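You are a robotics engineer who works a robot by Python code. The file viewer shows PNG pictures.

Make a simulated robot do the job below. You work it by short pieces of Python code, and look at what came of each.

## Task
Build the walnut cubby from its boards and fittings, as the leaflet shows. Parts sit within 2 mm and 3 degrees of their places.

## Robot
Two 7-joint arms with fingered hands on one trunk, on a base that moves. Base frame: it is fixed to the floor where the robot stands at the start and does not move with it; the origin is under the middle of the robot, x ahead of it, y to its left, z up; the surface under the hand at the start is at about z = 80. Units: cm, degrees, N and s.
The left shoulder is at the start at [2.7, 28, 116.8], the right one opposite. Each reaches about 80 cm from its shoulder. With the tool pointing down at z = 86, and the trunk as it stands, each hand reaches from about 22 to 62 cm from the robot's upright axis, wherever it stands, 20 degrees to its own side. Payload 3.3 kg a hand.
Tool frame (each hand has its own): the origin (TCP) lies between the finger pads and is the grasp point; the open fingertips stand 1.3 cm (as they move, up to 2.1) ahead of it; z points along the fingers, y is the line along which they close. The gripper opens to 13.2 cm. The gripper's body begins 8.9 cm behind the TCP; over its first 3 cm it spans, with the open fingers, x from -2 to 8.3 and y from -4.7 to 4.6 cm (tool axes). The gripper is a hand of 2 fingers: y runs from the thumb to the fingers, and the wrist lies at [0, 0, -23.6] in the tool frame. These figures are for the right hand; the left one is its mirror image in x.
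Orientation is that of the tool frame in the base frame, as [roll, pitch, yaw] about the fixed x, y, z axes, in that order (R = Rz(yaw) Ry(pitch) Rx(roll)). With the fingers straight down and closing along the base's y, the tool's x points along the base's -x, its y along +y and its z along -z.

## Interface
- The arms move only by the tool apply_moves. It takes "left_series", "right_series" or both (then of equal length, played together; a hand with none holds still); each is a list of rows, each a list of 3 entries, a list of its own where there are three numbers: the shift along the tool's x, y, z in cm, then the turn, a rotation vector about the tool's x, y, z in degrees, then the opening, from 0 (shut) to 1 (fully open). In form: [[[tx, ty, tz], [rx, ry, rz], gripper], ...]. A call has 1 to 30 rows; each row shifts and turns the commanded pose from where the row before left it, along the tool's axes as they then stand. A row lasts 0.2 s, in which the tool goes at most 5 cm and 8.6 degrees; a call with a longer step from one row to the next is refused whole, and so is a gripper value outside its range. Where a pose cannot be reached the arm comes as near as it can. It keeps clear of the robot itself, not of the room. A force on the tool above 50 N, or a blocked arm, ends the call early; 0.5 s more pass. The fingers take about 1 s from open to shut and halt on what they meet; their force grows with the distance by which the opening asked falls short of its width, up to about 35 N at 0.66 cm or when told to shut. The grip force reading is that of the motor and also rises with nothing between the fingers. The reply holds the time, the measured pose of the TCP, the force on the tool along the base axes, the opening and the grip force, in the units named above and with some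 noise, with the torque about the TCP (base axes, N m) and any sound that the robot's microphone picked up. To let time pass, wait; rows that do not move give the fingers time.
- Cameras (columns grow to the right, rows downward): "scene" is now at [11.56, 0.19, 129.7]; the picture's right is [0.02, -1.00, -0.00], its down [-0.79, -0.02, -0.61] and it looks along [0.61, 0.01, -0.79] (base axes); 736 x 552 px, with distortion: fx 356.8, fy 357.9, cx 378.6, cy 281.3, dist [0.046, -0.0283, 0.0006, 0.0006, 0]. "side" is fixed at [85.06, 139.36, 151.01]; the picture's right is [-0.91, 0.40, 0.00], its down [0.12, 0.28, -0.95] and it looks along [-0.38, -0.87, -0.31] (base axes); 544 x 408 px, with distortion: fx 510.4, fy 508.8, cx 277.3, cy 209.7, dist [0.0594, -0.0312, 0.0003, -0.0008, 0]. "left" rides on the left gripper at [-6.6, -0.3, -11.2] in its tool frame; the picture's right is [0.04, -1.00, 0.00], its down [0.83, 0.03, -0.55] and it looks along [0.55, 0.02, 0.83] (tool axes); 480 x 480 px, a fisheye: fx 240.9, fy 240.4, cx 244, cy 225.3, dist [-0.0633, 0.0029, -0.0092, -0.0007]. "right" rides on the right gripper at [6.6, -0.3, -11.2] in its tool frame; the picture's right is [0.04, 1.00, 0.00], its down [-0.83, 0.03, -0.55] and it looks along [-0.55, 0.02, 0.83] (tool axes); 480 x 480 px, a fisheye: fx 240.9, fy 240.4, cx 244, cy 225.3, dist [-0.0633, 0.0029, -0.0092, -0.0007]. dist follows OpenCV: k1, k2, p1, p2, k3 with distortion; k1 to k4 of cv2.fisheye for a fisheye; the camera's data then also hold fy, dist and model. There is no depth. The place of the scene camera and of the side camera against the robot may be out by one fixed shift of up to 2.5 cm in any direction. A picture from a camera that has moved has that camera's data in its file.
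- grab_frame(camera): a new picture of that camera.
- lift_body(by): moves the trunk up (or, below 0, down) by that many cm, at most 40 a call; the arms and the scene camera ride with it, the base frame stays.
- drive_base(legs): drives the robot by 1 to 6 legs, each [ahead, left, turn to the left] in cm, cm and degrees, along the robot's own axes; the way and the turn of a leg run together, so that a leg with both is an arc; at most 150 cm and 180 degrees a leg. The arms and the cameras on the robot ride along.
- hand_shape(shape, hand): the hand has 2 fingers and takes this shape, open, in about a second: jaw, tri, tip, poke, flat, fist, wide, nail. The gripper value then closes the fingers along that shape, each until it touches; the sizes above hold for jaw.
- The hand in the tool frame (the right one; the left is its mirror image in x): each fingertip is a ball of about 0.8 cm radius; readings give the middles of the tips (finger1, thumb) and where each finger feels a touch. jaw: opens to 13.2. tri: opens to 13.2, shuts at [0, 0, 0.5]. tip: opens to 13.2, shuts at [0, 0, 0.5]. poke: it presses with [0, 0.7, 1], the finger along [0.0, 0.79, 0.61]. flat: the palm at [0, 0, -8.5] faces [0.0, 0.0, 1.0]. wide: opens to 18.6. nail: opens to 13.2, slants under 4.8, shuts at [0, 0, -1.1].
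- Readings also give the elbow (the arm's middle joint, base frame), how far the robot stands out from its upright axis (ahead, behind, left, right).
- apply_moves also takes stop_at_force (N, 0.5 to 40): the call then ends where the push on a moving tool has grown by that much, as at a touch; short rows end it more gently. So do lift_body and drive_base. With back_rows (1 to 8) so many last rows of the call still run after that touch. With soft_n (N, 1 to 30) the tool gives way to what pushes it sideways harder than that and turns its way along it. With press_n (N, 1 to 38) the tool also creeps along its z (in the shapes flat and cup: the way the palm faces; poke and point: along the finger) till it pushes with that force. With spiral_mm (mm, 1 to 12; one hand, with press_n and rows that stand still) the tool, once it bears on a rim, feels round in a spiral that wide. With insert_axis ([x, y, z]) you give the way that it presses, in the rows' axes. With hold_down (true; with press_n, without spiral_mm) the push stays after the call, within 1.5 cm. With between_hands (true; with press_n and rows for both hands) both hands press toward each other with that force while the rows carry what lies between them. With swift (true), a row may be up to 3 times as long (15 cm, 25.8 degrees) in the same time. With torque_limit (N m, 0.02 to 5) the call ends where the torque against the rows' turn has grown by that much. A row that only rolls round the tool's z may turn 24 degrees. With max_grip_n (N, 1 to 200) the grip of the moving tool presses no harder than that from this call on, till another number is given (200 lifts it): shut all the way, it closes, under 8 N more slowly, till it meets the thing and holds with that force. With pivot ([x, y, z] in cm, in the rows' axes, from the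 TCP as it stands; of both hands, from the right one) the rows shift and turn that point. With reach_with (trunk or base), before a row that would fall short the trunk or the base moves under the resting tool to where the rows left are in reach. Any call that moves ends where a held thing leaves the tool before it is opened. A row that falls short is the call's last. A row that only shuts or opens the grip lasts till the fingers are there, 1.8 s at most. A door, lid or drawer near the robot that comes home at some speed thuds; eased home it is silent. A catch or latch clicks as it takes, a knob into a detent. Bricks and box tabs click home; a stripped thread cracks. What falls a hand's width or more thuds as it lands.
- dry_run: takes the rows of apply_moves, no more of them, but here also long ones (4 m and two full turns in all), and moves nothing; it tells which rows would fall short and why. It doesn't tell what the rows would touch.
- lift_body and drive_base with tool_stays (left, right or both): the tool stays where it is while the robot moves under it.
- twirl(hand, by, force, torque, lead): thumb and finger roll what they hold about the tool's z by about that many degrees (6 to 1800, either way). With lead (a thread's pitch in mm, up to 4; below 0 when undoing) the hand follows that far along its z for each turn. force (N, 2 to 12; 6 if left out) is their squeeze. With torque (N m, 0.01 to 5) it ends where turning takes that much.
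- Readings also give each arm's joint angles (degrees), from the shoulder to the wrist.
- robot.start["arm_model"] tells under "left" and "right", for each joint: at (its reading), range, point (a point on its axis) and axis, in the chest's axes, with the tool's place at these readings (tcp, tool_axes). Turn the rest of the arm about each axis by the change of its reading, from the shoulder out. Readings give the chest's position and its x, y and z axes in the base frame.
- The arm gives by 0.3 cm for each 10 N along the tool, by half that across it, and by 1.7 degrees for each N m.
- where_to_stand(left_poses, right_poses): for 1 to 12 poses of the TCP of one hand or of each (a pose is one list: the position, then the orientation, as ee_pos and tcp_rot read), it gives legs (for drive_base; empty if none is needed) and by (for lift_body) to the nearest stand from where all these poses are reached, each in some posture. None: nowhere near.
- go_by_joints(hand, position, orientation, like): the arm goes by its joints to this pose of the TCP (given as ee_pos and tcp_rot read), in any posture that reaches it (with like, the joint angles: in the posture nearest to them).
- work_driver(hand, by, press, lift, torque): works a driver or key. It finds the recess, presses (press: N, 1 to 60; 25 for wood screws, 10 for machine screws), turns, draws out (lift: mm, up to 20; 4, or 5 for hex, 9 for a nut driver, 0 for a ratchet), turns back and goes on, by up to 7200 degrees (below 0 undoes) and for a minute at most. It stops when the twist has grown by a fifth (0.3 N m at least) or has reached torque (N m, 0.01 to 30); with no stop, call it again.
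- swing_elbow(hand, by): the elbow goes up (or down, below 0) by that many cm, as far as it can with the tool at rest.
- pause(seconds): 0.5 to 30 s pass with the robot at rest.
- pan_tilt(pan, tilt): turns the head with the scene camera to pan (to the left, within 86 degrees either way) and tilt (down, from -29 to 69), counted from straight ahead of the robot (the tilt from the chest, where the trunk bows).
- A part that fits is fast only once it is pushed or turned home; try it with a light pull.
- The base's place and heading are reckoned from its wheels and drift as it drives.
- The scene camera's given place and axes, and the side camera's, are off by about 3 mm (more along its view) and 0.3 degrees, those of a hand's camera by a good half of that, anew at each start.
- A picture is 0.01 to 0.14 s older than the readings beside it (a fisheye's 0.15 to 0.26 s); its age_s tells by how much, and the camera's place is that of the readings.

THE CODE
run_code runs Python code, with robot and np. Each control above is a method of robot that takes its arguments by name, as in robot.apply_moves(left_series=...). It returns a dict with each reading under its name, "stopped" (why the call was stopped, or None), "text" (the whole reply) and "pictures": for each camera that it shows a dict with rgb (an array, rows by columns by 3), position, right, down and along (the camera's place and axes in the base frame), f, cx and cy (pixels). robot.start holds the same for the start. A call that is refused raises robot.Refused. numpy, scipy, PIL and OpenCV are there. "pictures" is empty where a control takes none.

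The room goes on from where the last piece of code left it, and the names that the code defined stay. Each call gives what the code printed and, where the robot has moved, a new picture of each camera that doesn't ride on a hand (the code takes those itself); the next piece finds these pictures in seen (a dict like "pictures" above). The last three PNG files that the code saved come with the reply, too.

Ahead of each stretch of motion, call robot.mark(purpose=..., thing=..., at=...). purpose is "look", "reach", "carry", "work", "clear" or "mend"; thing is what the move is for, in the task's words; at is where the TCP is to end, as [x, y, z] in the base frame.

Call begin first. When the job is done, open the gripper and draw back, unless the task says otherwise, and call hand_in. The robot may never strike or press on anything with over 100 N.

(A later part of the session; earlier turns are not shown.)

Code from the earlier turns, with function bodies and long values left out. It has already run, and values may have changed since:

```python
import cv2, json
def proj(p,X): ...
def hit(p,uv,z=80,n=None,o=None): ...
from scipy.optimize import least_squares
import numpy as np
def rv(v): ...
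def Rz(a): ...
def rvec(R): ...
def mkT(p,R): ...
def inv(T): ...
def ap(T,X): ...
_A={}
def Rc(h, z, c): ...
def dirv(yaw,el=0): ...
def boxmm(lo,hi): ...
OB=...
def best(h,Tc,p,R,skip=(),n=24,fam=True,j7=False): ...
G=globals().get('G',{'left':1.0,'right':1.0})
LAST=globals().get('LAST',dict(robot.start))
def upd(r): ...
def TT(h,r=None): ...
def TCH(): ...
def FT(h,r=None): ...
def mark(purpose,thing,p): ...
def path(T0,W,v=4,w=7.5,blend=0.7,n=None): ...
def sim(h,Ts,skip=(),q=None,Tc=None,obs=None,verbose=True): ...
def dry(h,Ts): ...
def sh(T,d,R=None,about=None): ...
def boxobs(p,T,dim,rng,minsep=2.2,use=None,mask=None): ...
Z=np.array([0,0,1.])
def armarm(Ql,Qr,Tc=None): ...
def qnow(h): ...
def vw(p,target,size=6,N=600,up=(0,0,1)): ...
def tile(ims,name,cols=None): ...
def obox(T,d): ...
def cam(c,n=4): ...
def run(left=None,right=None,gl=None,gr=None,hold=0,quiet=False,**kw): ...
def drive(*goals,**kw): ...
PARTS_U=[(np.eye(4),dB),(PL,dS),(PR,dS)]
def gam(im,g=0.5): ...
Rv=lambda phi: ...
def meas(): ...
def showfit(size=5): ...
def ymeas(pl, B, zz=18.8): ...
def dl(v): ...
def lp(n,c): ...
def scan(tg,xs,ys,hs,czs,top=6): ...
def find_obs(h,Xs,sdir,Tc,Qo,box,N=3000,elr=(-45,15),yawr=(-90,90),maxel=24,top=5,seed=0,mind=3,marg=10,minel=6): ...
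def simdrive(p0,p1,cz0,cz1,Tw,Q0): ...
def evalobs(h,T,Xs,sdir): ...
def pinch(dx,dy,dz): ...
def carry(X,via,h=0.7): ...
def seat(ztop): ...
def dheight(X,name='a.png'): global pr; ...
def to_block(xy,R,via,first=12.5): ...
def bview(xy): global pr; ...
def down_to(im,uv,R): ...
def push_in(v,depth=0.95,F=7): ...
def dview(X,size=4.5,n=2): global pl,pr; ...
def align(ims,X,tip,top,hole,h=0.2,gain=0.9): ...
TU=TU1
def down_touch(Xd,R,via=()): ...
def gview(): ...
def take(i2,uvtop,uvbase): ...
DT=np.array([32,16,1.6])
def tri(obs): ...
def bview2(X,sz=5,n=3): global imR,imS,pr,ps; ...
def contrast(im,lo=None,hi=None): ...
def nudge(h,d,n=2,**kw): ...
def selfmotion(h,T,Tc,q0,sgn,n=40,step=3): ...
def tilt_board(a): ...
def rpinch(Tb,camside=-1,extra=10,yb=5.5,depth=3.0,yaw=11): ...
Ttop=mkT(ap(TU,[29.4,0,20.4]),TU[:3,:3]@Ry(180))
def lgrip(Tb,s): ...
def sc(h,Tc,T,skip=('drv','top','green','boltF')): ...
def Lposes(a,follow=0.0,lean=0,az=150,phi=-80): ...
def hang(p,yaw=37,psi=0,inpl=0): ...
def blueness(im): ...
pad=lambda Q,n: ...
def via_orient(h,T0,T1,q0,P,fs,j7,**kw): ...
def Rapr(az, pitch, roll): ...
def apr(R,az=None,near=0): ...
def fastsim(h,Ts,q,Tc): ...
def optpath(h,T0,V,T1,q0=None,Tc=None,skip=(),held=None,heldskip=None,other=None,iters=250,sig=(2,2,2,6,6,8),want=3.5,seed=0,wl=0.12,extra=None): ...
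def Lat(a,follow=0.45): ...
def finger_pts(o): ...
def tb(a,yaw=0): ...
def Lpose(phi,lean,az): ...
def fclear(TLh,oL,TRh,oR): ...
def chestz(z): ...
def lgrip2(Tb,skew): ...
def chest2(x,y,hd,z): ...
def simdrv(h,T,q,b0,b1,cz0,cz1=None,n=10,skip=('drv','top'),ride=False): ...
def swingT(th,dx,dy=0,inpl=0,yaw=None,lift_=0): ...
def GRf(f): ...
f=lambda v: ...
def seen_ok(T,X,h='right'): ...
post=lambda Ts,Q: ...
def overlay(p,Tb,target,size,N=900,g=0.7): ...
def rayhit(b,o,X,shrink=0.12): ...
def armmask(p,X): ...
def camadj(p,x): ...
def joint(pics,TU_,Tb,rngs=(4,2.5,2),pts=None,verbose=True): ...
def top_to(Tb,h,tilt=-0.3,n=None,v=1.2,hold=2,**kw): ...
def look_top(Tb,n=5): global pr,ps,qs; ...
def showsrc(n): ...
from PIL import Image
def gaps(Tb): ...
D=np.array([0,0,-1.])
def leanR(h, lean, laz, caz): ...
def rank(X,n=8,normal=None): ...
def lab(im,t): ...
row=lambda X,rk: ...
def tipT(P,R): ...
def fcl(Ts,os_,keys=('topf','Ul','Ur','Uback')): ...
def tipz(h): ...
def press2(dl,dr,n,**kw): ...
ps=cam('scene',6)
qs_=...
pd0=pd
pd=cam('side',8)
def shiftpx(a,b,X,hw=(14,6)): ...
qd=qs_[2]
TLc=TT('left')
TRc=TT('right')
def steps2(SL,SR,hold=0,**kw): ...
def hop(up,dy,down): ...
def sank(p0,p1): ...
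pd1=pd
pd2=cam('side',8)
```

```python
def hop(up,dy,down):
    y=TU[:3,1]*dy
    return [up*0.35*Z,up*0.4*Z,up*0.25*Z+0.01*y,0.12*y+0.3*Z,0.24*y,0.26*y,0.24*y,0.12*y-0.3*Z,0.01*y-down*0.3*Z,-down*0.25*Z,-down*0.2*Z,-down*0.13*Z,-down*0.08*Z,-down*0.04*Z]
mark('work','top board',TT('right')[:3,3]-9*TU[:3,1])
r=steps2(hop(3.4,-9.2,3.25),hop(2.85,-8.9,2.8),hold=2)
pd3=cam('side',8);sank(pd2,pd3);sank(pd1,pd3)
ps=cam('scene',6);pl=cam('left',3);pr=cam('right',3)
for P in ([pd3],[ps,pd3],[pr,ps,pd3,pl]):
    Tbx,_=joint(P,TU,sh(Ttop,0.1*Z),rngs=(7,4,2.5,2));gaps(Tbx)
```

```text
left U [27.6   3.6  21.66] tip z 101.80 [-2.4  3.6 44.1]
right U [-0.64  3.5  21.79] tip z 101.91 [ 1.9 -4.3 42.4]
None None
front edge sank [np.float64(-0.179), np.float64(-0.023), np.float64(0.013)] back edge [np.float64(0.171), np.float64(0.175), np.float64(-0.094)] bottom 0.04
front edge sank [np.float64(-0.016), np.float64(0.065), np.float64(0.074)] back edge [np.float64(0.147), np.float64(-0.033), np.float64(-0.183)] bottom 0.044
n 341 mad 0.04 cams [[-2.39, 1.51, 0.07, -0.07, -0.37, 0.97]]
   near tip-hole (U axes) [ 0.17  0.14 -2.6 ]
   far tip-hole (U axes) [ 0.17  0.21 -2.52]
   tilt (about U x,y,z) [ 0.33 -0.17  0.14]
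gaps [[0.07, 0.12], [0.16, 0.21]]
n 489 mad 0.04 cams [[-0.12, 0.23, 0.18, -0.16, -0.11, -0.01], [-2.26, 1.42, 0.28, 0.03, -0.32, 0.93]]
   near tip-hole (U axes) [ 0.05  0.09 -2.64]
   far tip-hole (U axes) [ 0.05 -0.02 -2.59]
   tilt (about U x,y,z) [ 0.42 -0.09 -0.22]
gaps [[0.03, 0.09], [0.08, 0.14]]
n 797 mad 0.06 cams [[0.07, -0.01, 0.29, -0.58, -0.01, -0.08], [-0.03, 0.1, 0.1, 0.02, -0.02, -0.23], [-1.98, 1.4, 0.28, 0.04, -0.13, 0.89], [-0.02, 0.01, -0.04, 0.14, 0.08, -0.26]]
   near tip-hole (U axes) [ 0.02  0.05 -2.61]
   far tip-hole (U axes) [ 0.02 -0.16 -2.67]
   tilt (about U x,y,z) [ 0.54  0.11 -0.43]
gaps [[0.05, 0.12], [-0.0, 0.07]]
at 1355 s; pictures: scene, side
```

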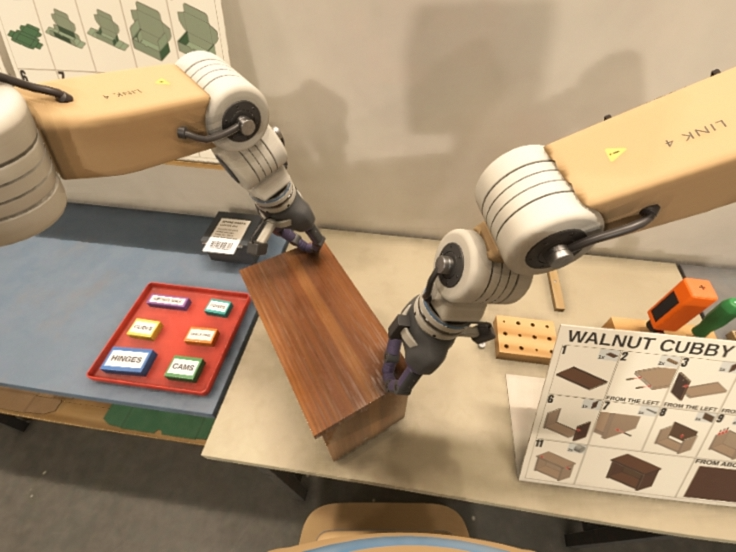

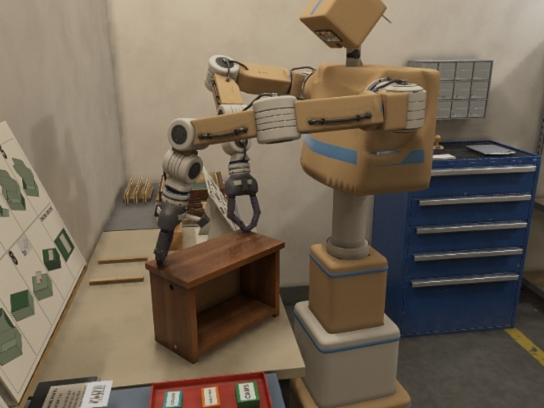

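```python
OB['topf']=obox(Ttop,DT)
print(chest2(4.84,22.24,6.1,137.6).round(2));print(chest2(6.4,21,8,128).round(2))
print('shoulder',ap(TCH(),_A['right']['P'][0] if 'P' in _A['right'] else [0,0,0]), list(_A['right']))
CUB=('topf','Ul','Ur','Ub','Uback')
OBn={k:v for k,v in OB.items() if k not in CUB}
def bq(h,Tc,T,skip=(),j7=True):
    s,q,_=best(h,Tc,T[:3,3],T[:3,:3],skip=CUB+tuple(skip),j7=j7);return round(float(s),0),(None if q is None else q.round().astype(int).tolist())
for b in ((6.4,21,8),(6.4,22,14),(6.0,24,20)):
  for cz in (122,126,130,134):
    Tc=chest2(*b,cz)
    print(b,cz,'cam1',bq('right',Tc,mkT([60.8,6.8,81.5],Rv(-33)),('table','cam1','cam2','block'))[0],'cam2',bq('right',Tc,mkT([52.8,7.3,81.5],Rv(10)),('table','cam1','cam2','block'))[0],
      'drv',[bq('right',Tc,mkT([55.7,-23.65,z],Rv(-5)),('drv','green','holder'))[0] for z in (93.6,105)],
      'L',[bq('left',Tc,mkT([x,y,100.6],Rc('left',D,dirv(170,0)))) for x,y in ((46,38),)])
```

```text
[[  0.99  -0.11  -0.     4.37]
 [  0.11   0.99  -0.    21.83]
 [  0.     0.     1.   137.6 ]
 [  0.     0.     0.     1.  ]]
[[  0.99  -0.14  -0.     5.94]
 [  0.14   0.99  -0.    20.58]
 [  0.     0.     1.   128.  ]
 [  0.     0.     0.     1.  ]]
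shoulder [  4.36  21.83 137.5 ] ['at', 'lo', 'hi', 'pt', 'ax', 'K', 'K2', 'tcp', 'R']
(6.4, 21, 8) 122 cam1 2.0 cam2 18.0 drv [11.0, 1.0] L [(20.0, [120, 3, -122, 82, -64, 34, 60])]
(6.4, 21, 8) 126 cam1 5.0 cam2 18.0 drv [14.0, 6.0] L [(23.0, [116, 2, -124, 83, -61, 30, 62])]
(6.4, 21, 8) 130 cam1 -1.0 cam2 18.0 drv [18.0, 9.0] L [(21.0, [111, 2, -126, 82, -57, 26, 63])]
(6.4, 21, 8) 134 cam1 -2.0 cam2 18.0 drv [19.0, 11.0] L [(23.0, [103, 2, -122, 78, -61, 19, 59])]
(6.4, 22, 14) 122 cam1 19.0 cam2 18.0 drv [10.0, -0.0] L [(15.0, [117, -8, -120, 68, -68, 38, 52])]
(6.4, 22, 14) 126 cam1 20.0 cam2 18.0 drv [10.0, 1.0] L [(15.0, [112, -8, -121, 69, -66, 33, 54])]
(6.4, 22, 14) 130 cam1 4.0 cam2 18.0 drv [15.0, 6.0] L [(15.0, [107, -8, -122, 68, -64, 28, 54])]
(6.4, 22, 14) 134 cam1 11.0 cam2 18.0 drv [20.0, 10.0] L [(15.0, [98, -8, -117, 62, -68, 20, 48])]
(6.0, 24, 20) 122 cam1 21.0 cam2 18.0 drv [24.0, 13.0] L [(0.0, [121, -23, -135, 57, -50, 53, 58])]
(6.0, 24, 20) 126 cam1 25.0 cam2 18.0 drv [8.0, 16.0] L [(0.0, [113, -23, -131, 54, -57, 46, 53])]
(6.0, 24, 20) 130 cam1 27.0 cam2 18.0 drv [13.0, 20.0] L [(0.0, [106, -23, -129, 51, -60, 39, 50])]
(6.0, 24, 20) 134 cam1 23.0 cam2 18.0 drv [17.0, 25.0] L [(-0.0, None)]
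at 1355 s; pictures: none, as the robot has not moved
```

```python
showsrc('selfd');showsrc('spheres')
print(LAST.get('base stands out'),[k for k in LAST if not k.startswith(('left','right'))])
for uv in ((305,520),(330,505),(450,505),(468,520)):
    print(uv,[hit(ps,np.array(uv,float),z).round(1) for z in (80,86,92)] if True else None)
print('table edge',[hit(ps,np.array(uv,float),80).round(1) for uv in ((210,459),(380,481),(560,507))])
Image.fromarray(cv2.resize(pd3['rgb'][180:408,230:460].astype(np.uint8),None,fx=4,fy=4,interpolation=cv2.INTER_CUBIC)).save('a.png')
```

```text
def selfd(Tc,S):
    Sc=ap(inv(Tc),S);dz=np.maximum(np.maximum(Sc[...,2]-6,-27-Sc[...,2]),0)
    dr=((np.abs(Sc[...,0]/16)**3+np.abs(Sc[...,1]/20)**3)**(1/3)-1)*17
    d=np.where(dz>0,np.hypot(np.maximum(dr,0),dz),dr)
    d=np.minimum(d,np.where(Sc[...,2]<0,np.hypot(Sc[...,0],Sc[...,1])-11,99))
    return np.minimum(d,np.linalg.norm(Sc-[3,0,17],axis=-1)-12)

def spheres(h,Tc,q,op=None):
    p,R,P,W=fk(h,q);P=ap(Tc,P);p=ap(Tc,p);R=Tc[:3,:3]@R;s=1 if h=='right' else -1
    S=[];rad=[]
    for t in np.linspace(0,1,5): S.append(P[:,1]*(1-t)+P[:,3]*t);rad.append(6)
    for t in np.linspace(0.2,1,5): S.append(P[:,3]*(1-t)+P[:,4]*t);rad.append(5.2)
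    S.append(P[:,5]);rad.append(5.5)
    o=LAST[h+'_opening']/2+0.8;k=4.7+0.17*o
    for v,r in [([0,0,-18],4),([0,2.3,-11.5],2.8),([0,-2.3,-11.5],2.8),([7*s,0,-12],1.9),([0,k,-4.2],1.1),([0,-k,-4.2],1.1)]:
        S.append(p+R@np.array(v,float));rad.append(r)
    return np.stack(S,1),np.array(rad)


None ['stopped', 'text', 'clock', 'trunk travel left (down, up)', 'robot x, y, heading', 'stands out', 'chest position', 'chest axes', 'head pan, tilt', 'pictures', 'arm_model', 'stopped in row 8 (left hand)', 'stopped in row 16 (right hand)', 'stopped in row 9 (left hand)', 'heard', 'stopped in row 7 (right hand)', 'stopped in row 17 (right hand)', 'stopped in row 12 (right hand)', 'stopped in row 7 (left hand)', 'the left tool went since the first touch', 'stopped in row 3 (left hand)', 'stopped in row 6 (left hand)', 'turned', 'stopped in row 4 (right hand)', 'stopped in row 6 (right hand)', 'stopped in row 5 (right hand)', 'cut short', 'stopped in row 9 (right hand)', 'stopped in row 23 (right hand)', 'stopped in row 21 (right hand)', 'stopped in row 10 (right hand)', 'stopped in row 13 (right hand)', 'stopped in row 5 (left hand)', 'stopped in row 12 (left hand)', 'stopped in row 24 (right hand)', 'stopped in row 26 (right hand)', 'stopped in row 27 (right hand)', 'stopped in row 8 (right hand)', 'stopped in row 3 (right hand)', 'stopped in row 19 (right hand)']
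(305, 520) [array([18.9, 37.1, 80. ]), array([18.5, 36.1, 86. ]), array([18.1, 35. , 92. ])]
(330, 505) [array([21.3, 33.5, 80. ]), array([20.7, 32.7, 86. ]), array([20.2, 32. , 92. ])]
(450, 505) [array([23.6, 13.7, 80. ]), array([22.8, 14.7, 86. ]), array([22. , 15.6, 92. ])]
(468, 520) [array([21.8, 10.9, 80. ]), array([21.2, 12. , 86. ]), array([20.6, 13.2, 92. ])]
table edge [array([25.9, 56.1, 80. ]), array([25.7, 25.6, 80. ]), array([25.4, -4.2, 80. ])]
at 1355 s; pictures: a.png
```

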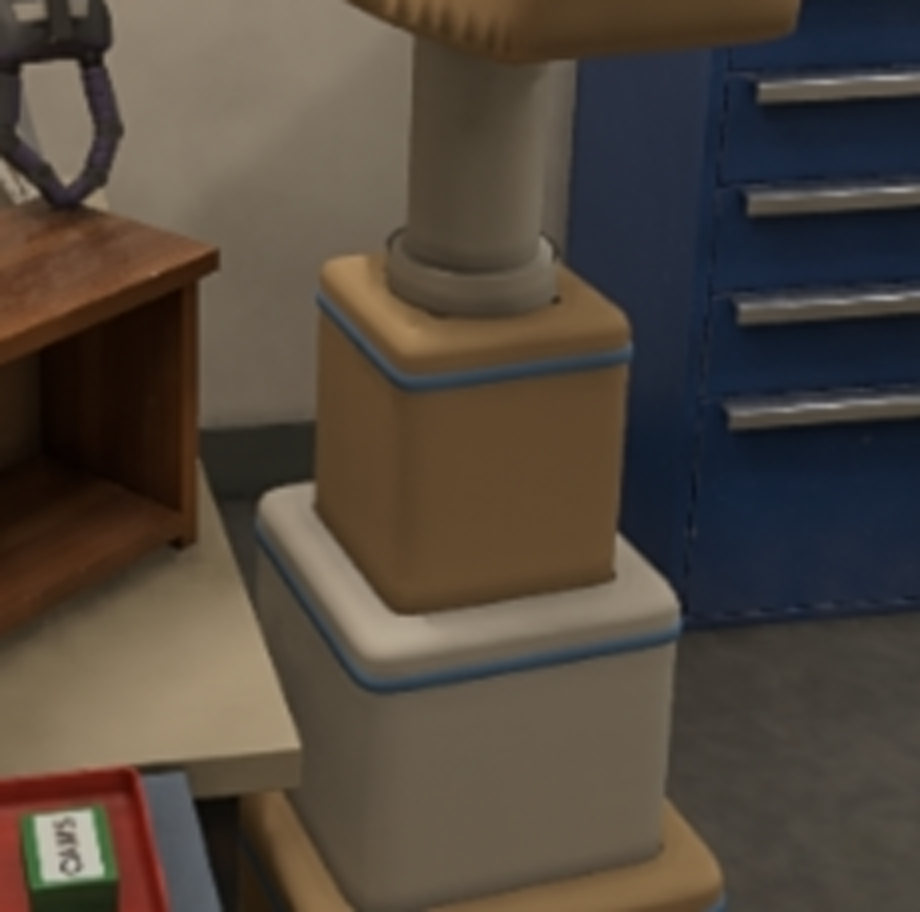

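```python
def bore(c,psi): return np.array([c[0],c[1],97.5])-15*dirv(psi,0)+1.0*dirv(psi+90,0)
for b,cz in (((6.4,20,14),130),((6.4,20,14),135),((4,20,14),135)):
  Tc=chest2(*b,cz);print(b,cz)
  for c in ((46,38),(49,37)):
    print('  c',c,'L',bq('left',Tc,mkT([c[0],c[1],100.6],Rc('left',D,dirv(170,0)))))
    for psi in (37,50,60,70,80):
        B=bore(c,psi);d=dirv(psi,0)
        print('   ',psi,'cam',[bq('right',Tc,mkT(B-k*d,Rc('right',d,Z))) for k in (1,)],bq('right',Tc,mkT(B-5*d,Rc('right',d,Z)))[0],'drv',[bq('right',Tc,mkT(B-k*d,Rc('right',d,Z))) for k in (13,)],bq('right',Tc,mkT(B-17*d,Rc('right',d,Z)))[0])
```

```text
(6.4, 20, 14) 130
  c (46, 38) L (18.0, [106, -5, -121, 69, -64, 27, 52])
    37 cam [(-30.0, [8, 5, -106, 93, 82, -6, 95])] -32.0 drv [(-45.0, [-42, 13, -61, 108, 33, 29, 73])] -48.0
    50 cam [(-0.0, [25, 20, -120, 104, 79, -10, 107])] -2.0 drv [(-17.0, [-52, 14, -22, 119, -12, 21, 77])] -16.0
    60 cam [(4.0, [36, 31, -123, 107, 68, -6, 120])] 5.0 drv [(7.0, [-41, 32, -22, 120, -9, 20, 95])] 9.0
    70 cam [(-4.0, [-13, 20, -20, 106, -31, 10, 100])] -11.0 drv [(-2.0, [24, 60, -106, 112, 45, 23, 126])] -5.0
    80 cam [(-21.0, [-1, 4, 10, 90, -76, 4, 91])] -19.0 drv [(-14.0, [-10, 21, 14, 94, -77, 23, 94])] -12.0
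  c (49, 37) L (10.0, [103, -13, -125, 50, -68, 33, 42])
    37 cam [(-19.0, [-23, 3, -54, 103, 29, 11, 77])] -22.0 drv [(-34.0, [-58, -8, -21, 111, -19, 26, 59])] -40.0
    50 cam [(0.0, [29, 23, -119, 104, 77, -11, 112])] -0.0 drv [(-6.0, [-19, 41, -72, 119, 42, 16, 95])] -7.0
    60 cam [(8.0, [-20, 10, -17, 109, -27, 5, 92])] 6.0 drv [(12.0, [-18, 51, -56, 118, 25, 19, 108])] 8.0
    70 cam [(-9.0, [-9, 20, -16, 102, -36, 11, 102])] -16.0 drv [(-9.0, [-10, 58, -50, 111, 12, 29, 121])] -5.0
    80 cam [(-15.0, [41, 45, -99, 92, 28, 25, 142])] -17.0 drv [(-22.0, [55, 55, -134, 91, 59, 33, 155])] -22.0
(6.4, 20, 14) 135
  c (46, 38) L (17.0, [97, -5, -118, 64, -67, 19, 47])
    37 cam [(-30.0, [7, 2, -108, 76, 83, -5, 109])] -32.0 drv [(-27.0, [-39, 9, -57, 94, 33, 36, 80])] -31.0
    50 cam [(5.0, [20, 18, -116, 89, 76, -5, 117])] 7.0 drv [(6.0, [-23, 33, -69, 104, 40, 25, 96])] 5.0
    60 cam [(19.0, [13, 32, -90, 96, 43, 10, 117])] 18.0 drv [(12.0, [-27, 40, -46, 107, 13, 28, 101])] 14.0
    70 cam [(-4.0, [-12, 15, -18, 92, -37, 17, 91])] -11.0 drv [(-2.0, [-26, 34, -15, 100, -29, 32, 97])] -5.0
    80 cam [(-21.0, [2, 21, -20, 81, -47, 24, 94])] -19.0 drv [(-14.0, [-5, 19, 13, 75, -83, 22, 78])] -12.0
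  c (49, 37) L (9.0, [95, -14, -125, 45, -66, 29, 40])
    37 cam [(-19.0, [-23, 0, -48, 90, 23, 20, 80])] -22.0 drv [(-16.0, [-30, 15, -66, 96, 45, 29, 88])] -20.0
    50 cam [(14.0, [10, 24, -92, 93, 55, 5, 113])] 15.0 drv [(6.0, [-20, 36, -68, 105, 40, 23, 100])] 6.0
    60 cam [(8.0, [-18, 7, -14, 95, -32, 13, 85])] 6.0 drv [(12.0, [20, 45, -117, 100, 68, 16, 126])] 8.0
    70 cam [(-9.0, [-7, 15, -14, 88, -41, 18, 91])] -16.0 drv [(-9.0, [-21, 32, -11, 96, -36, 33, 98])] -5.0
    80 cam [(-15.0, [39, 37, -105, 77, 38, 31, 148])] -17.0 drv [(-22.0, [42, 47, -125, 74, 64, 37, 161])] -22.0
(4, 20, 14) 135
  c (46, 38) L (13.0, [94, -10, -117, 47, -71, 22, 37])
    37 cam [(-24.0, [-23, -1, -50, 89, 25, 21, 80])] -26.0 drv [(-21.0, [-31, 13, -66, 95, 45, 29, 87])] -25.0
    50 cam [(12.0, [10, 22, -92, 92, 55, 4, 112])] 13.0 drv [(6.0, [-44, 11, -18, 106, -17, 26, 77])] 6.0
    60 cam [(19.0, [-5, 26, -52, 96, 10, 15, 104])] 18.0 drv [(18.0, [4, 47, -91, 103, 49, 21, 117])] 18.0
    70 cam [(-4.0, [-8, 14, -15, 88, -40, 17, 91])] -11.0 drv [(-2.0, [-9, 49, -49, 99, 8, 34, 116])] -5.0
    80 cam [(-21.0, [7, 20, -19, 75, -51, 25, 92])] -19.0 drv [(-14.0, [-3, 35, -14, 80, -53, 39, 94])] -12.0
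  c (49, 37) L (3.0, [54, -20, -4, 46, -35, -104, -60])
    37 cam [(-13.0, [15, 7, -108, 78, 81, -9, 115])] -15.0 drv [(-13.0, [-3, 16, -105, 90, 83, 9, 104])] -13.0
    50 cam [(15.0, [13, 25, -90, 92, 53, 4, 116])] 17.0 drv [(9.0, [-1, 38, -93, 102, 60, 16, 111])] 8.0
    60 cam [(8.0, [-15, 6, -11, 92, -35, 12, 85])] 6.0 drv [(12.0, [-16, 44, -52, 104, 19, 27, 111])] 8.0
    70 cam [(-9.0, [-3, 14, -11, 83, -45, 18, 91])] -16.0 drv [(-9.0, [-17, 33, -12, 93, -35, 33, 100])] -5.0
    80 cam [(-15.0, [47, 31, -123, 66, 56, 27, 164])] -17.0 drv [(-22.0, [42, 46, -122, 68, 64, 39, 167])] -22.0
at 1355 s; pictures: none, as the robot has not moved
```

```python
c=(46,37.5)
for cz in (134,137.6):
  for b in ((6.4,20,14),(6.6,19,16),(7.5,18,16),(7.5,17,18),(8.5,17,16)):
    Tc=chest2(*b,cz)
    out=[]
    for psi in (54,58,62):
        B=bore(c,psi);d=dirv(psi,0);out.append([bq('right',Tc,mkT(B-k*d,Rc('right',d,Z)))[0] for k in (1,13,18)])
    print(cz,b,'cam1',bq('right',Tc,mkT([60.8,6.8,80.7],Rv(-63)),('table','cam1','cam2','block')),
      'drv',[bq('right',Tc,mkT([55.7,-23.65,z],Rv(-5)),('drv','green','holder'))[0] for z in (93.6,106)],
      'L',bq('left',Tc,mkT([c[0],c[1],100.6],Rc('left',D,dirv(170,0))))[0],'ins',out)
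```

```text
134 (6.4, 20, 14) cam1 (-1.0, None) drv [21.0, 10.0] L 17.0 ins [[13.0, 2.0, 3.0], [17.0, 7.0, 9.0], [12.0, 15.0, 15.0]]
134 (6.6, 19, 16) cam1 (6.0, [50, -2, 0, 15, 5, -66, 166]) drv [23.0, 10.0] L 16.0 ins [[12.0, 2.0, 2.0], [15.0, 5.0, 7.0], [12.0, 12.0, 15.0]]
134 (7.5, 18, 16) cam1 (7.0, [54, 1, -13, 9, -23, -61, -164]) drv [22.0, 9.0] L 18.0 ins [[9.0, 2.0, 2.0], [13.0, 3.0, 4.0], [12.0, 9.0, 11.0]]
134 (7.5, 17, 18) cam1 (6.0, [55, 3, -20, 8, -33, -57, -151]) drv [21.0, 8.0] L 17.0 ins [[7.0, 2.0, 2.0], [12.0, 2.0, 3.0], [12.0, 7.0, 9.0]]
134 (8.5, 17, 16) cam1 (7.0, [55, 1, -20, 9, -33, -58, -151]) drv [21.0, 8.0] L 22.0 ins [[3.0, 2.0, 2.0], [13.0, 2.0, 2.0], [12.0, 5.0, 7.0]]
137.6 (6.4, 20, 14) cam1 (-2.0, None) drv [22.0, 12.0] L 16.0 ins [[18.0, 17.0, 16.0], [23.0, 19.0, 20.0], [12.0, 15.0, 15.0]]
137.6 (6.6, 19, 16) cam1 (-2.0, None) drv [25.0, 13.0] L 15.0 ins [[14.0, 16.0, 13.0], [21.0, 18.0, 19.0], [12.0, 15.0, 15.0]]
137.6 (7.5, 18, 16) cam1 (-2.0, None) drv [27.0, 13.0] L 18.0 ins [[9.0, 11.0, 8.0], [19.0, 17.0, 18.0], [12.0, 15.0, 15.0]]
137.6 (7.5, 17, 18) cam1 (-1.0, None) drv [27.0, 11.0] L 16.0 ins [[7.0, 8.0, 6.0], [18.0, 17.0, 16.0], [12.0, 15.0, 15.0]]
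137.6 (8.5, 17, 16) cam1 (-1.0, None) drv [27.0, 12.0] L 21.0 ins [[3.0, 5.0, 2.0], [14.0, 16.0, 12.0], [12.0, 15.0, 15.0]]
at 1355 s; pictures: none, as the robot has not moved
```

```python
pr=cam('right',6);print(ap(inv(TU),pr['position']).round(1))
a=vw(pr,ap(TU,[-0.5,0,18.8]),5,700);b=vw(pr,ap(TU,[8,0,18.8]),22,700)
tile([gam(a,0.8),gam(b,0.8)],'a.png')
```

```text
[-5.1 -5.6 30.2]
at 1355 s; pictures: a.png
```

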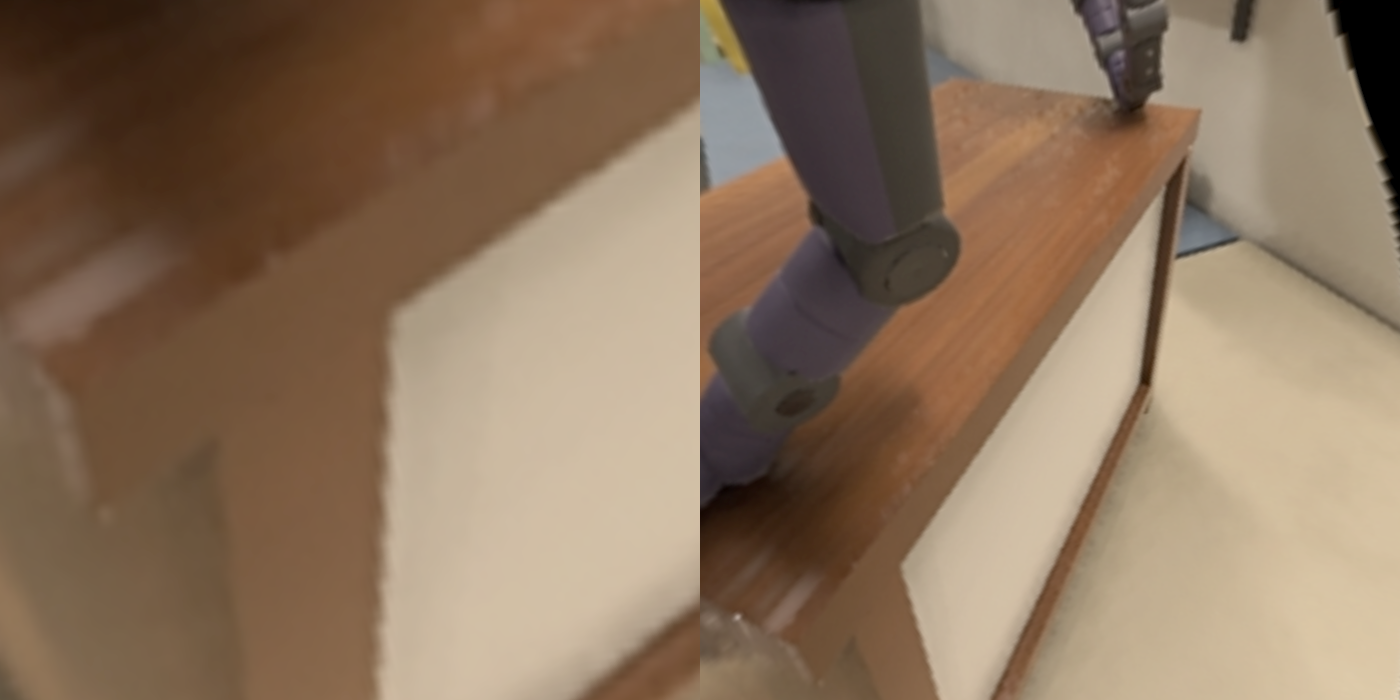

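```python
mark('clear','top board',TT('right')[:3,3]+3.5*Z)
r=steps2([0.8*Z,1.4*Z,1.7*Z,1.4*Z,0.6*Z],[0.7*Z,1.3*Z,1.6*Z,1.3*Z,0.6*Z])
B1=(6.4,20,14)
if tipz('left')>104 and tipz('right')>104:
    mark('reach','cam',[60.8,6.8,88])
    drive(B1)
    r=upd(robot.hand_shape(shape='wide',hand='left'));G['left']=1.0
    print(r['text'])
    print(TT('left').round(2),TT('right').round(2),qnow('left'),qnow('right'))
```

```text
left U [27.72  3.59 25.57] tip z 105.61 [ 0.5 -0.3  0. ]
right U [-0.49  3.64 25.4 ] tip z 105.43 [0.2 0.8 0.3]
None None
base [ 6.21 20.   13.9 ] None None
clock: 1359.8
left_ee_pos: [65.15, 35.04, 106.75]
left_tcp_rot: [180.0, -15.4, -19.4]
left_wrist_force: [0.1, 0.0, 0.0]
left_ft_torque: [0.01, -0.01, -0.04]
left_opening: 14.42
left_grip_force: 0.0
left_shape: wide
left_fingertips: [[0.03, 9.82, -0.99], [0.02, -9.26, -0.67]]
left_joint angles: [95.2, 9.7, -105.2, 58.4, -66.7, 4.1, 29.7]
left_elbow: [40.71, 49.04, 139.28]
right_ee_pos: [41.59, 19.53, 106.61]
right_tcp_rot: [-179.9, 19.0, -84.1]
right_wrist_force: [0.3, -0.4, 0.3]
right_ft_torque: [-0.01, -0.02, 0.0]
right_opening: 0.01
right_grip_force: 34.8
right_shape: jaw
right_fingertips: [[0.06, 0.64, 0.37], [-0.07, -0.35, 0.3]]
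right_joint angles: [107.2, 4.1, -115.9, 109.1, -42.6, 4.5, 11.4]
right_elbow: [41.93, -8.68, 144.81]
trunk travel left (down, up): [-65.5, 10.6]
robot x, y, heading: [10.64, 18.16, 1.9]
stands out: [59.5, 30.4, 37.6, 34.5]
chest position: [11.14, 18.07, 137.18]
chest axes: [[0.9994, 0.0342, -0.0062], [-0.0342, 0.9994, -0.0004], [0.0062, 0.0006, 1.0]]
head pan, tilt: [0.1, 51.9]
[[  0.96  -0.13   0.26  56.  ]
 [ -0.12  -0.99  -0.03  47.85]
 [  0.27   0.    -0.96 106.75]
 [  0.     0.     0.     1.  ]] [[  0.29  -0.95  -0.1   36.19]
 [ -0.9   -0.31   0.31  27.78]
 [ -0.33  -0.    -0.95 106.61]
 [  0.     0.     0.     1.  ]] [  95.2    9.7 -105.2   58.4  -66.7    4.1   29.7] [ 107.2    4.1 -115.9  109.1  -42.6    4.5   11.4]
at 1360 s; pictures: scene, side
```

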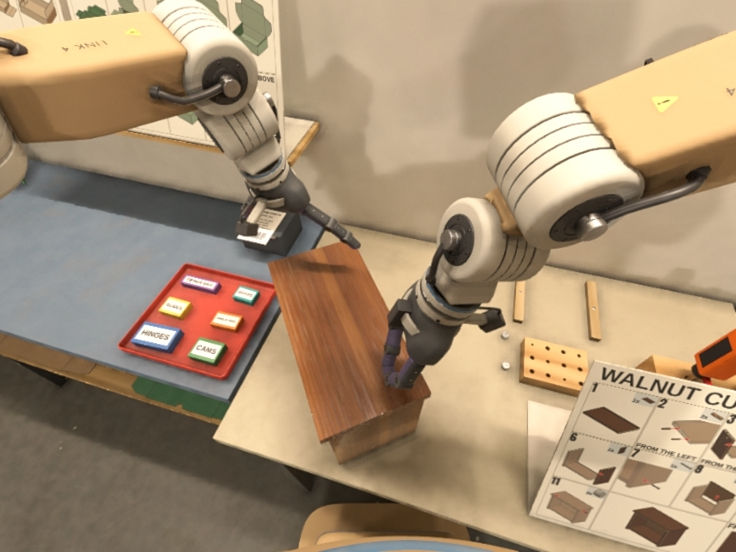

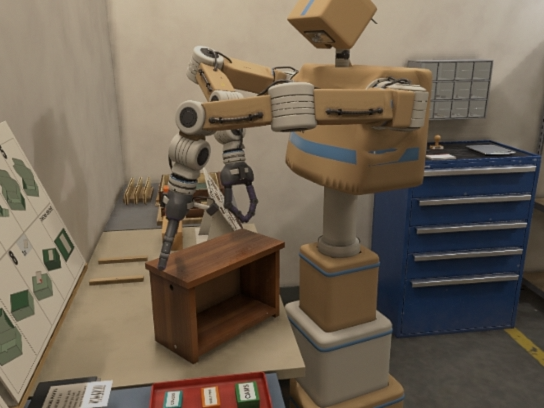

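```python
ps=cam('scene',6);pl=cam('left',3);pr=cam('right',3)
GT=inv(TU)@Ttop
PARTS_C=PARTS_U[1:]+[(GT,DT)]
def setcub(T):
    global TU,Ttop
    TU=T.copy();Ttop=TU@GT
    for k,(A,d) in zip(('Ub','Ul','Ur'),PARTS_U): OB[k]=obox(TU@A,d)
    OB['topf']=obox(Ttop,DT);OB['Uback']=obox(TU@GBK,DBK)
GBK=inv(TU)@inv(OB['Uback'][0])@mkT(-OB['Uback'][1],np.eye(3));DBK=2*OB['Uback'][1];print(GBK.round(2),DBK)
def fitcub(pics,T0,rngs=(6,4,2.5,2),camw=(1,1),free3=False,verbose=True):
    xs=np.zeros(3+6*len(pics));c0=ap(T0,[13.4,8,0]);mk=lambda x:sh(T0,[x[0],x[1],0],Rz(x[2]),c0)
    for rng in rngs:
        Tx=mk(xs);boxes=[obox(Tx@A,d) for A,d in PARTS_C+[PARTS_U[0],(GBK,DBK)]];O=[]
        for k,p in enumerate(pics):
            q=camadj(p,xs[3+6*k:9+6*k])
            def mask(p_,X):
                ok=armmask(q,X)
                for b in boxes: ok&=~rayhit(b,q['position'],X)
                return ok
            for A,d in PARTS_C:
                for i,Xl,uv,nn in boxobs(q,Tx@A,d,rng,mask=mask): O.append((k,ap(A,Xl*d),uv,nn))
        def f(x):
            Tx=mk(x);qs=[camadj(p,x[3+6*k:9+6*k]) for k,p in enumerate(pics)]
            return np.concatenate([((proj(qs[k],ap(Tx,X))-uv)*nn).sum(1)/np.sqrt(max(1,len(uv)/8)) for k,X,uv,nn in O]+[x[:3]*0.01,x[3:]*np.tile([camw[0]]*3+[camw[1]]*3,len(pics))])
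        s=least_squares(f,xs,loss='soft_l1',f_scale=0.3);xs=s.x
    T=mk(xs)
    if verbose: print('n',len(s.fun),'mad %.2f'%np.median(np.abs(s.fun)),'centre',ap(T,[13.4,8,0])[:2].round(2),'yaw %.2f'%np.degrees(np.arctan2(T[1,0],T[0,0])),'d',xs[:3].round(2),'cams',xs[3:].round(2).reshape(-1,6).tolist())
    return T,[camadj(p,xs[3+6*k:9+6*k]) for k,p in enumerate(pics)]
for P in ([ps],[pl],[pr],[ps,pl,pr]): Tn,_=fitcub(P,TU,camw=(3,3))
setcub(Tn)
CT=ap(TU,[13.4,8,19.6]);psi0=np.degrees(np.arctan2(TU[1,0],TU[0,0]))
TLg=mkT(CT-0.05*Z,Rc('left',D,dirv(psi0+180,0)));TL0=TT('left');TR0=TT('right')
TsL=path(TL0,[sh(TLg,4.5*Z),sh(TLg,2.5*Z)],n=14);QL,_,_=sim('left',TsL,skip=('topf',))
C2=hit(ps,np.array([506,366.]),81.0);C1=hit(ps,np.array([505,335.]),81.0);print(C1,C2)
TRh=mkT([53.2,7.6,89],Rv(-65))
TsR=path(TR0,[mkT([46,14,107],Rv(-68)),mkT([52.5,8.2,100],Rv(-65)),TRh],n=14);QR,_,c_=sim('right',TsR);print(c_.round(1),fcl(TsR,4))
n=max(len(TsL),len(TsR));armarm(QL[np.minimum(np.arange(n),len(QL)-1)],QR[np.minimum(np.arange(n),len(QR)-1)])
_=sim('right',path(TRh,[sh(TRh,-9.3*Z)]),q=QR[-1],skip=('table','cam2','block'))
```

```text
[[ 1.    0.    0.   -0.55]
 [ 0.    0.    1.    1.05]
 [ 0.   -1.    0.   19.3 ]
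 [ 0.    0.    0.    1.  ]] [27.88 18.29  0.3 ]
n 185 mad 0.11 centre [43.55 37.49] yaw 36.90 d [-0.35 -0.19 -0.25] cams [[0.0, 0.0, 0.44, -0.17, 0.46, -0.0]]
n 73 mad 0.04 centre [44.11 37.59] yaw 36.91 d [ 0.21 -0.08 -0.24] cams [[-0.0, 0.0, -0.02, 0.01, -0.01, 0.0]]
n 204 mad 0.10 centre [43.92 37.57] yaw 36.90 d [ 0.03 -0.1  -0.25] cams [[-0.0, 0.0, 0.05, -0.06, -0.12, 0.0]]
n 449 mad 0.09 centre [43.91 37.55] yaw 36.90 d [ 0.02 -0.12 -0.25] cams [[0.3, 0.05, 0.4, -0.15, 0.4, -0.01], [-0.19, -0.03, -0.02, -0.0, 0.01, -0.01], [-0.01, -0.02, 0.05, -0.06, -0.12, 0.0]]
sim left n 14 err 0.0@13 clear 5.9 Uback@13 margin 1 j5@8 qend [ 89.   0. -98.  70. -83.   2.  93.]
[60.69  7.04 81.  ] [53.43  6.59 81.  ]
sim right n 14 err 0.0@12 clear 4.4 leaf@8 margin 3 j3@13 qend [  89.   10. -144.   72.  -37.   13.  -32.]
[ 8.   8.1  8.4  9.4 11.  10.1  7.6  5.6  4.4  4.8  5.2  5.3  6.2  6.4] [ 3.8  3.8  4.1  5.8  8.2 10.7 12.7 14.7 16.7 18.  18.7 19.  19.2 19.3]
arm-arm 16.4@1
sim right n 4 err 0.0@3 clear 3.2 cam1@3 margin 1 j3@2 qend [  70.    3. -146.   45.  -32.   19.  -38.]
at 1360 s; pictures: none, as the robot has not moved
```

```python
mark('reach','cam',TRh[:3,3])
r=upd(robot.hand_shape(shape='nail',hand='right'));G['right']=1.0
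TRh=mkT([53.4,7.2,88.5],Rv(-65));TR0=TT('right');TL0=TT('left')
TsR=path(TR0,[mkT([46,15,107],Rv(-68)),mkT([53,8.6,100],Rv(-65)),TRh],n=14)
TsL=path(TL0,[sh(TLg,4.5*Z),sh(TLg,2.5*Z)],n=14)
print(dry('left',TsL)[:200]);t=dry('right',TsR);print(t[:200])
if 'fall short' not in t:
    r=run(left=TsL,right=TsR,gl=1.0,gr=0.19,hold=1,max_grip_n=200)
    pr=cam('right',6);pl=cam('left',3);ps=cam('scene',4)
    tile([pr['rgb'],pl['rgb']],'a.png')
    tile([gam(vw(pr,np.array([54.5,6.5,83]),12,700,up=(0,1,0)),1.0),vw(ps,TT('right')[:3,3],16,700)],'b.png')
```

```text
every row is in reach
left fingertips at the last pose, as now bent (base frame): [[55.6, 18.2, 104.5], [47.0, 36.6, 104.7]]
every row is in reach
right fingertips at the last pose, as now bent (base frame): [[47.1, -5.8, 87.9], [61.3, -2.5, 88.1]]
t 1365.1 stopped: None chest z 137.0 {}
  left p [ 43.96  37.58 103.11] z [0.004, 0.003, -1.0] y [0.6, -0.8, -0.0] F [-0.1 -0.1 -0.1] M [-0.01 -0.01 -0.01] open 18.58 gf 0.1 tips [[-0.03, 10.19, -1.34], [-0.09, -10.08, -1.52]] q [98, 0, -112, 78, -70, 12, 101]
  right p [53.53  7.24 88.62] z [0.001, 0.006, -1.0] y [-0.908, -0.42, -0.003] F [ 0.2 -0.6  0.4] M [-0.   -0.03 -0.01] open 2.37 gf 0.0 tips [[0.04, 1.96, -1.17], [0.07, -2.03, -1.1]] q [83, 16, -127, 70, -50, 5, -42]
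at 1365 s; pictures: scene, side, a.png, b.png
```

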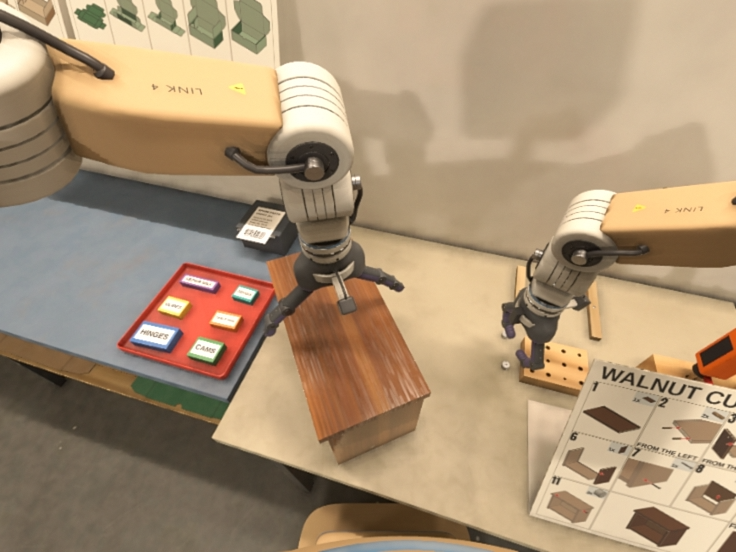

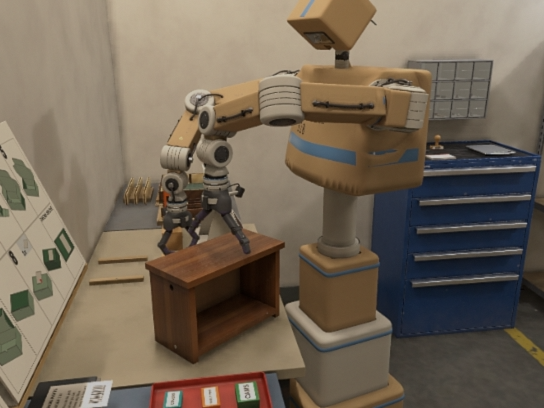

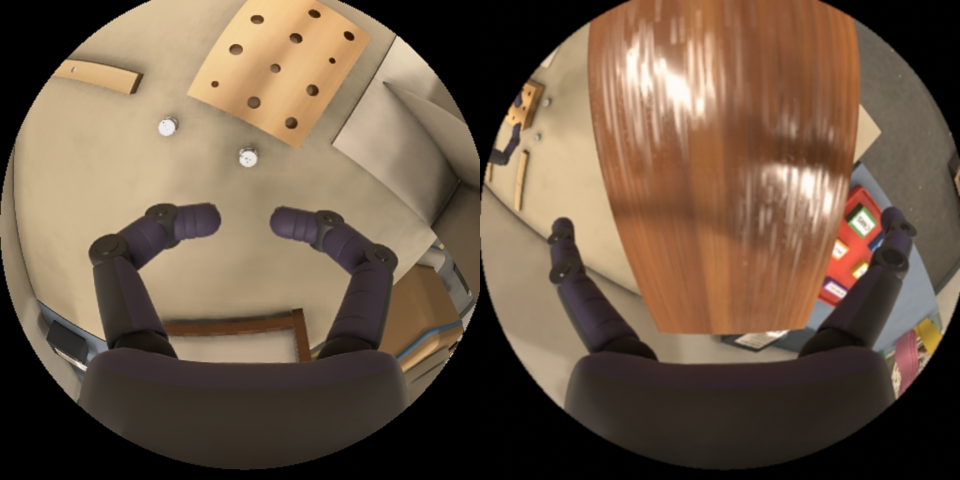

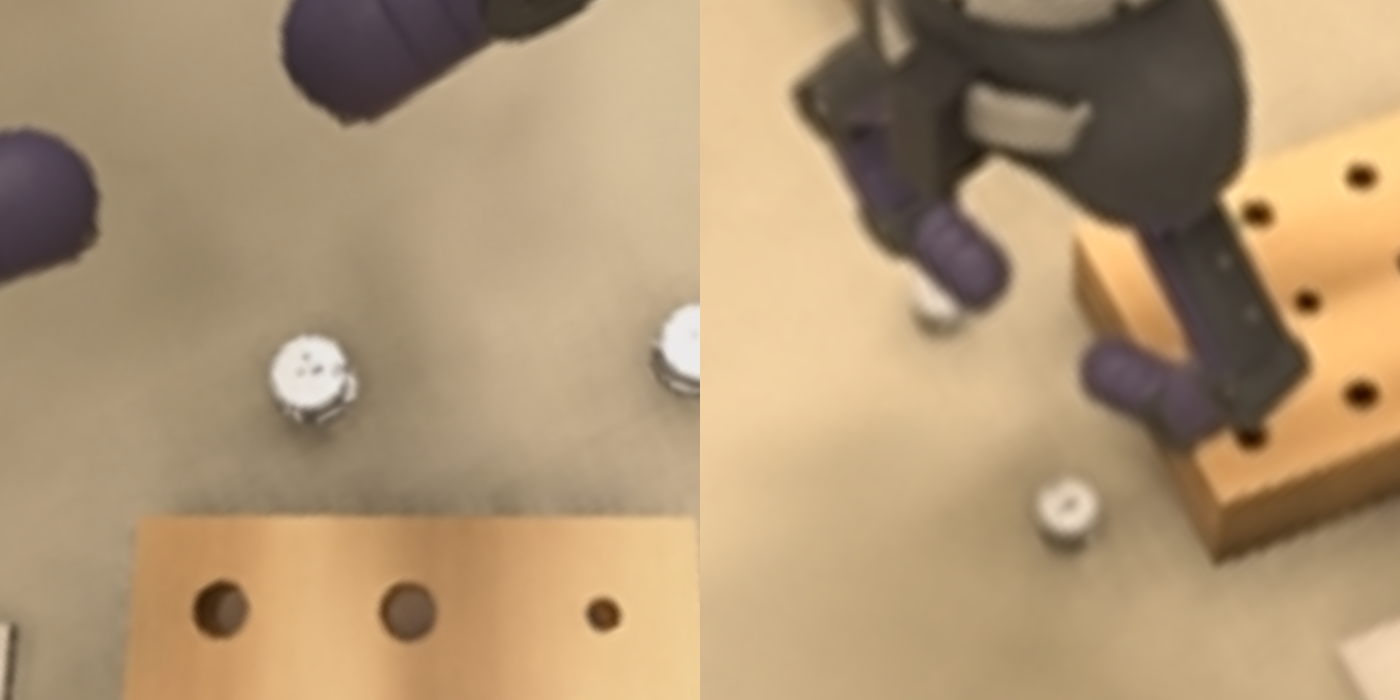

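```python
showsrc('hit');showsrc('disc');showsrc('blob')
TRn=pr['TR']
def hitp(p,uv,P0,n):
    X=hit(p,np.array(uv,float),p['position'][2]-1);d=X-p['position'];return p['position']+d*((P0-p['position'])@n)/(d@n)
for uv in ((162,213),(328,219),(108,247),(376,255)): print(uv,ap(inv(TRn),hitp(pr,uv,ap(TRn,[0.95,0,0]),TRn[:3,0])).round(2))
print('block corners',[hit(pr,np.array(uv,float),83.15).round(2) for uv in ((188,94),(299,149))],'batten',hit(pr,np.array([132,95.]),81).round(1),hit(pr,np.array([137,72.]),81).round(1))
def topview(p,c,z,sz=2.4,N=460):
    g=(np.arange(N)-(N-1)/2)*sz/N;X=np.stack(np.broadcast_arrays(c[0]+g[None,:],c[1]-g[:,None],np.full((N,N),z)),-1).reshape(-1,3)
    uv=proj(p,X).reshape(N,N,2).astype(np.float32);return cv2.remap(p['rgb'].astype(np.float32),uv[...,0],uv[...,1],cv2.INTER_CUBIC).clip(0,255).astype(np.uint8)
C2=hit(pr,np.array([248,156.5]),81.1);C1=hit(pr,np.array([167.5,126]),81.1);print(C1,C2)
tip=vw(pr,ap(TRn,[0,0,-0.8]),7,460,up=-TRn[:3,0])
Image.fromarray(np.hstack([topview(pr,C2,81.1),topview(pr,C1,81.1),gam(tip,0.55) if not isinstance(gam(tip,0.55),dict) else gam(tip,0.55)['rgb']]).astype(np.uint8)).save('a.png')
```

```text
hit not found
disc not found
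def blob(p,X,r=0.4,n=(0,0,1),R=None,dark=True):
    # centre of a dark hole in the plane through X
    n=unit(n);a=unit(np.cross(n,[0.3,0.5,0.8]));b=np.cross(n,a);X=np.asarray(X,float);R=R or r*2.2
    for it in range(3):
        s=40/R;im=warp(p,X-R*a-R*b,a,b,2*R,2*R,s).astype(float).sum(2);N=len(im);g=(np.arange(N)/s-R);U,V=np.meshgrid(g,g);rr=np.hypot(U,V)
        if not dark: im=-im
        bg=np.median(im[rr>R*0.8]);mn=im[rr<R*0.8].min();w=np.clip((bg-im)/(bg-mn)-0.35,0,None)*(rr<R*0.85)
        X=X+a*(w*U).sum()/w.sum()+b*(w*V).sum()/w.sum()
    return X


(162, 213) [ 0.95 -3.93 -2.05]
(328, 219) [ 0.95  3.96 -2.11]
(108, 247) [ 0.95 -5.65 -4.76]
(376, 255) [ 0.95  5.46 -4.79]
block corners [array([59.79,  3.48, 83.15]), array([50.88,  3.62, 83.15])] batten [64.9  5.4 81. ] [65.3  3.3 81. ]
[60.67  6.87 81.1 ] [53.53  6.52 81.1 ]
at 1365 s; pictures: a.png
```

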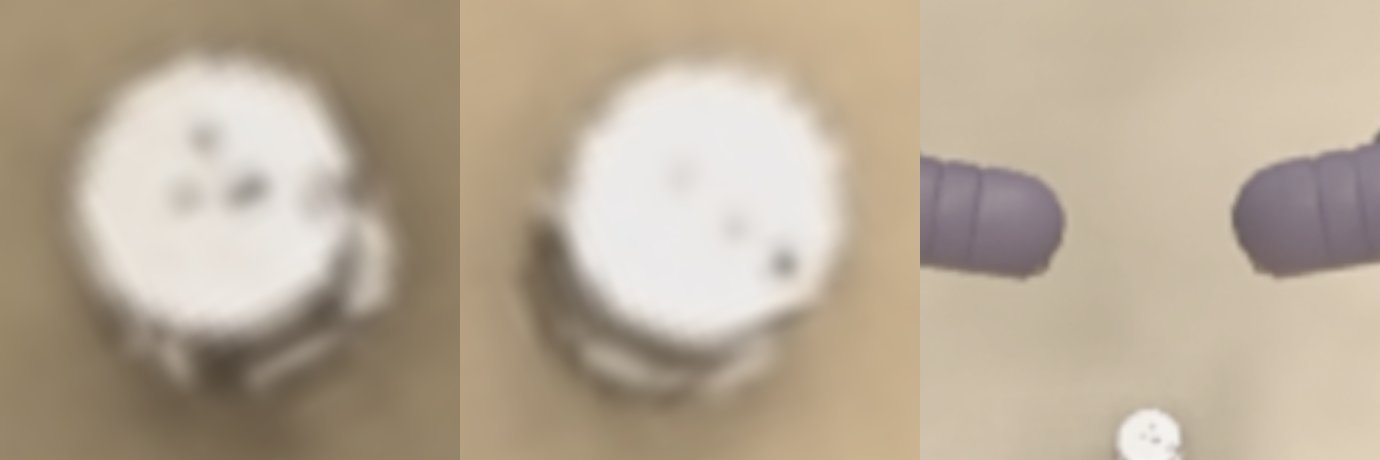

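```python
OB['block']=boxmm([50.8,-8.4,80],[59.85,3.65,83.15])
PIV=ap(TU,[27.6,7.5,0]);Tc=TCH()
for a in (10,13,16,19,22):
    Tn=sh(TU,[0,0,0],Rz(a),PIV);B=ap(Tn,[-1.6,8.5,16.3]);d=Tn[:3,0]
    out=[]
    for k in (0,4,13,18):
        s,q,i=best('right',Tc,B-k*d,Rc('right',d,Z),skip=CUB,j7=True);out.append((round(float(s)),i and (float(i[0]),i[1])))
    print(a,'centre',ap(Tn,[13.4,8,0])[:2].round(1),'bore',B.round(1),out)
print(OB['sup1'],OB['sup1b'])
```

```text
10 centre [45.5 35.7] bore [34.9 25.  97.5] [(2, (0.5, 'self')), (4, (1.1, 'self')), (4, (1.0, 'self')), (0, (-0.1, 'self'))]
13 centre [46.  35.1] bore [36.  24.  97.5] [(13, (3.3, 'self')), (15, (3.7, 'self')), (13, (3.3, 'self')), (10, (2.6, 'self'))]
16 centre [46.6 34.7] bore [37.2 23.  97.5] [(21, (5.3, 'self')), (18, (4.5, 'self')), (15, (3.7, 'self')), (17, (4.3, 'self'))]
19 centre [47.2 34.2] bore [38.4 22.1 97.5] [(15, (3.8, 'sup1')), (18, (4.5, 'sup1')), (16, (4.1, 'leaf')), (15, (3.7, 'sup1'))]
22 centre [47.8 33.8] bore [39.6 21.2 97.5] [(4, (1.1, 'sup1')), (7, (1.8, 'sup1')), (6, (1.6, 'sup1')), (8, (1.9, 'sup1'))]
(array([[  1.,   0.,   0., -37.],
       [  0.,   1.,   0.,   4.],
       [  0.,   0.,   1., -87.],
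       [  0.,   0.,   0.,   1.]]), array([4.5, 1. , 9. ])) (array([[  1.,   0.,   0., -39.],
       [  0.,   1.,   0.,   4.],
       [  0.,   0.,   1., -82.],
       [  0.,   0.,   0.,   1.]]), array([6., 1., 2.]))
at 1365 s; pictures: none, as the robot has not moved
```

```python
TL0=TT('left')
RLq=leanR('left',10,psi0+180,psi0+90)
Tq=mkT(ap(TU,[0.6,16+0.85,19.55]),RLq)     # fingertips just touching the front edge
Tq0=sh(Tq,1.3*TU[:3,1])
W=[mkT(TL0[:3,3]*0.7+Tq0[:3,3]*0.3+3.2*Z,TL0[:3,:3]@rv(0.3*rvec(TL0[:3,:3].T@RLq))),sh(Tq0,4.2*Z),Tq0]
TsL=path(TL0,W);gL=np.r_[np.linspace(1,0,8),[0]*(len(TsL)-8)]
QL,_,c_=sim('left',TsL);print(c_.round(1));print(fcl(TsL,np.r_[np.linspace(13.2,0,10),[0]*(len(TsL)-10)]))
arc=[sh(Tq,[0,0,0],Rz(a),PIV) for a in np.linspace(0,17,7)]
TsP=path(Tq0,arc,v=1.0,blend=0.3);print(len(TsP));QP,_,c_=sim('left',TsP,skip=CUB,q=QL[-1]);print(c_.round(1))
print(dry('left',TsL+TsP)[:300])
```

```text
sim left n 15 err 0.0@1 clear 2.0 topf@14 margin 14 j5@0 qend [  98.   14. -117.  119.  -58.    4.   35.]
[4.8 5.4 6.  6.5 6.7 6.7 6.5 6.4 6.3 6.1 6.  4.8 3.6 3.  2. ]
[0.4 1.  1.6 2.1 2.3 2.3 2.3 2.2 2.2 2.2 2.2 2.2 1.9 1.3 1.1]
12
sim left n 12 err 0.0@0 clear 4.6 self@0 margin 23 j2@11 qend [  95.   -0. -112.  102.  -60.    7.   52.]
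[4.6 4.8 4.8 4.9 5.1 5.2 5.4 5.7 6.  6.3 6.7 6.8]
every row is in reach
left fingertips at the last pose, as now bent (base frame): [[30.7, 15.2, 104.0], [45.6, 28.6, 100.6]]
at 1365 s; pictures: scene, side
```

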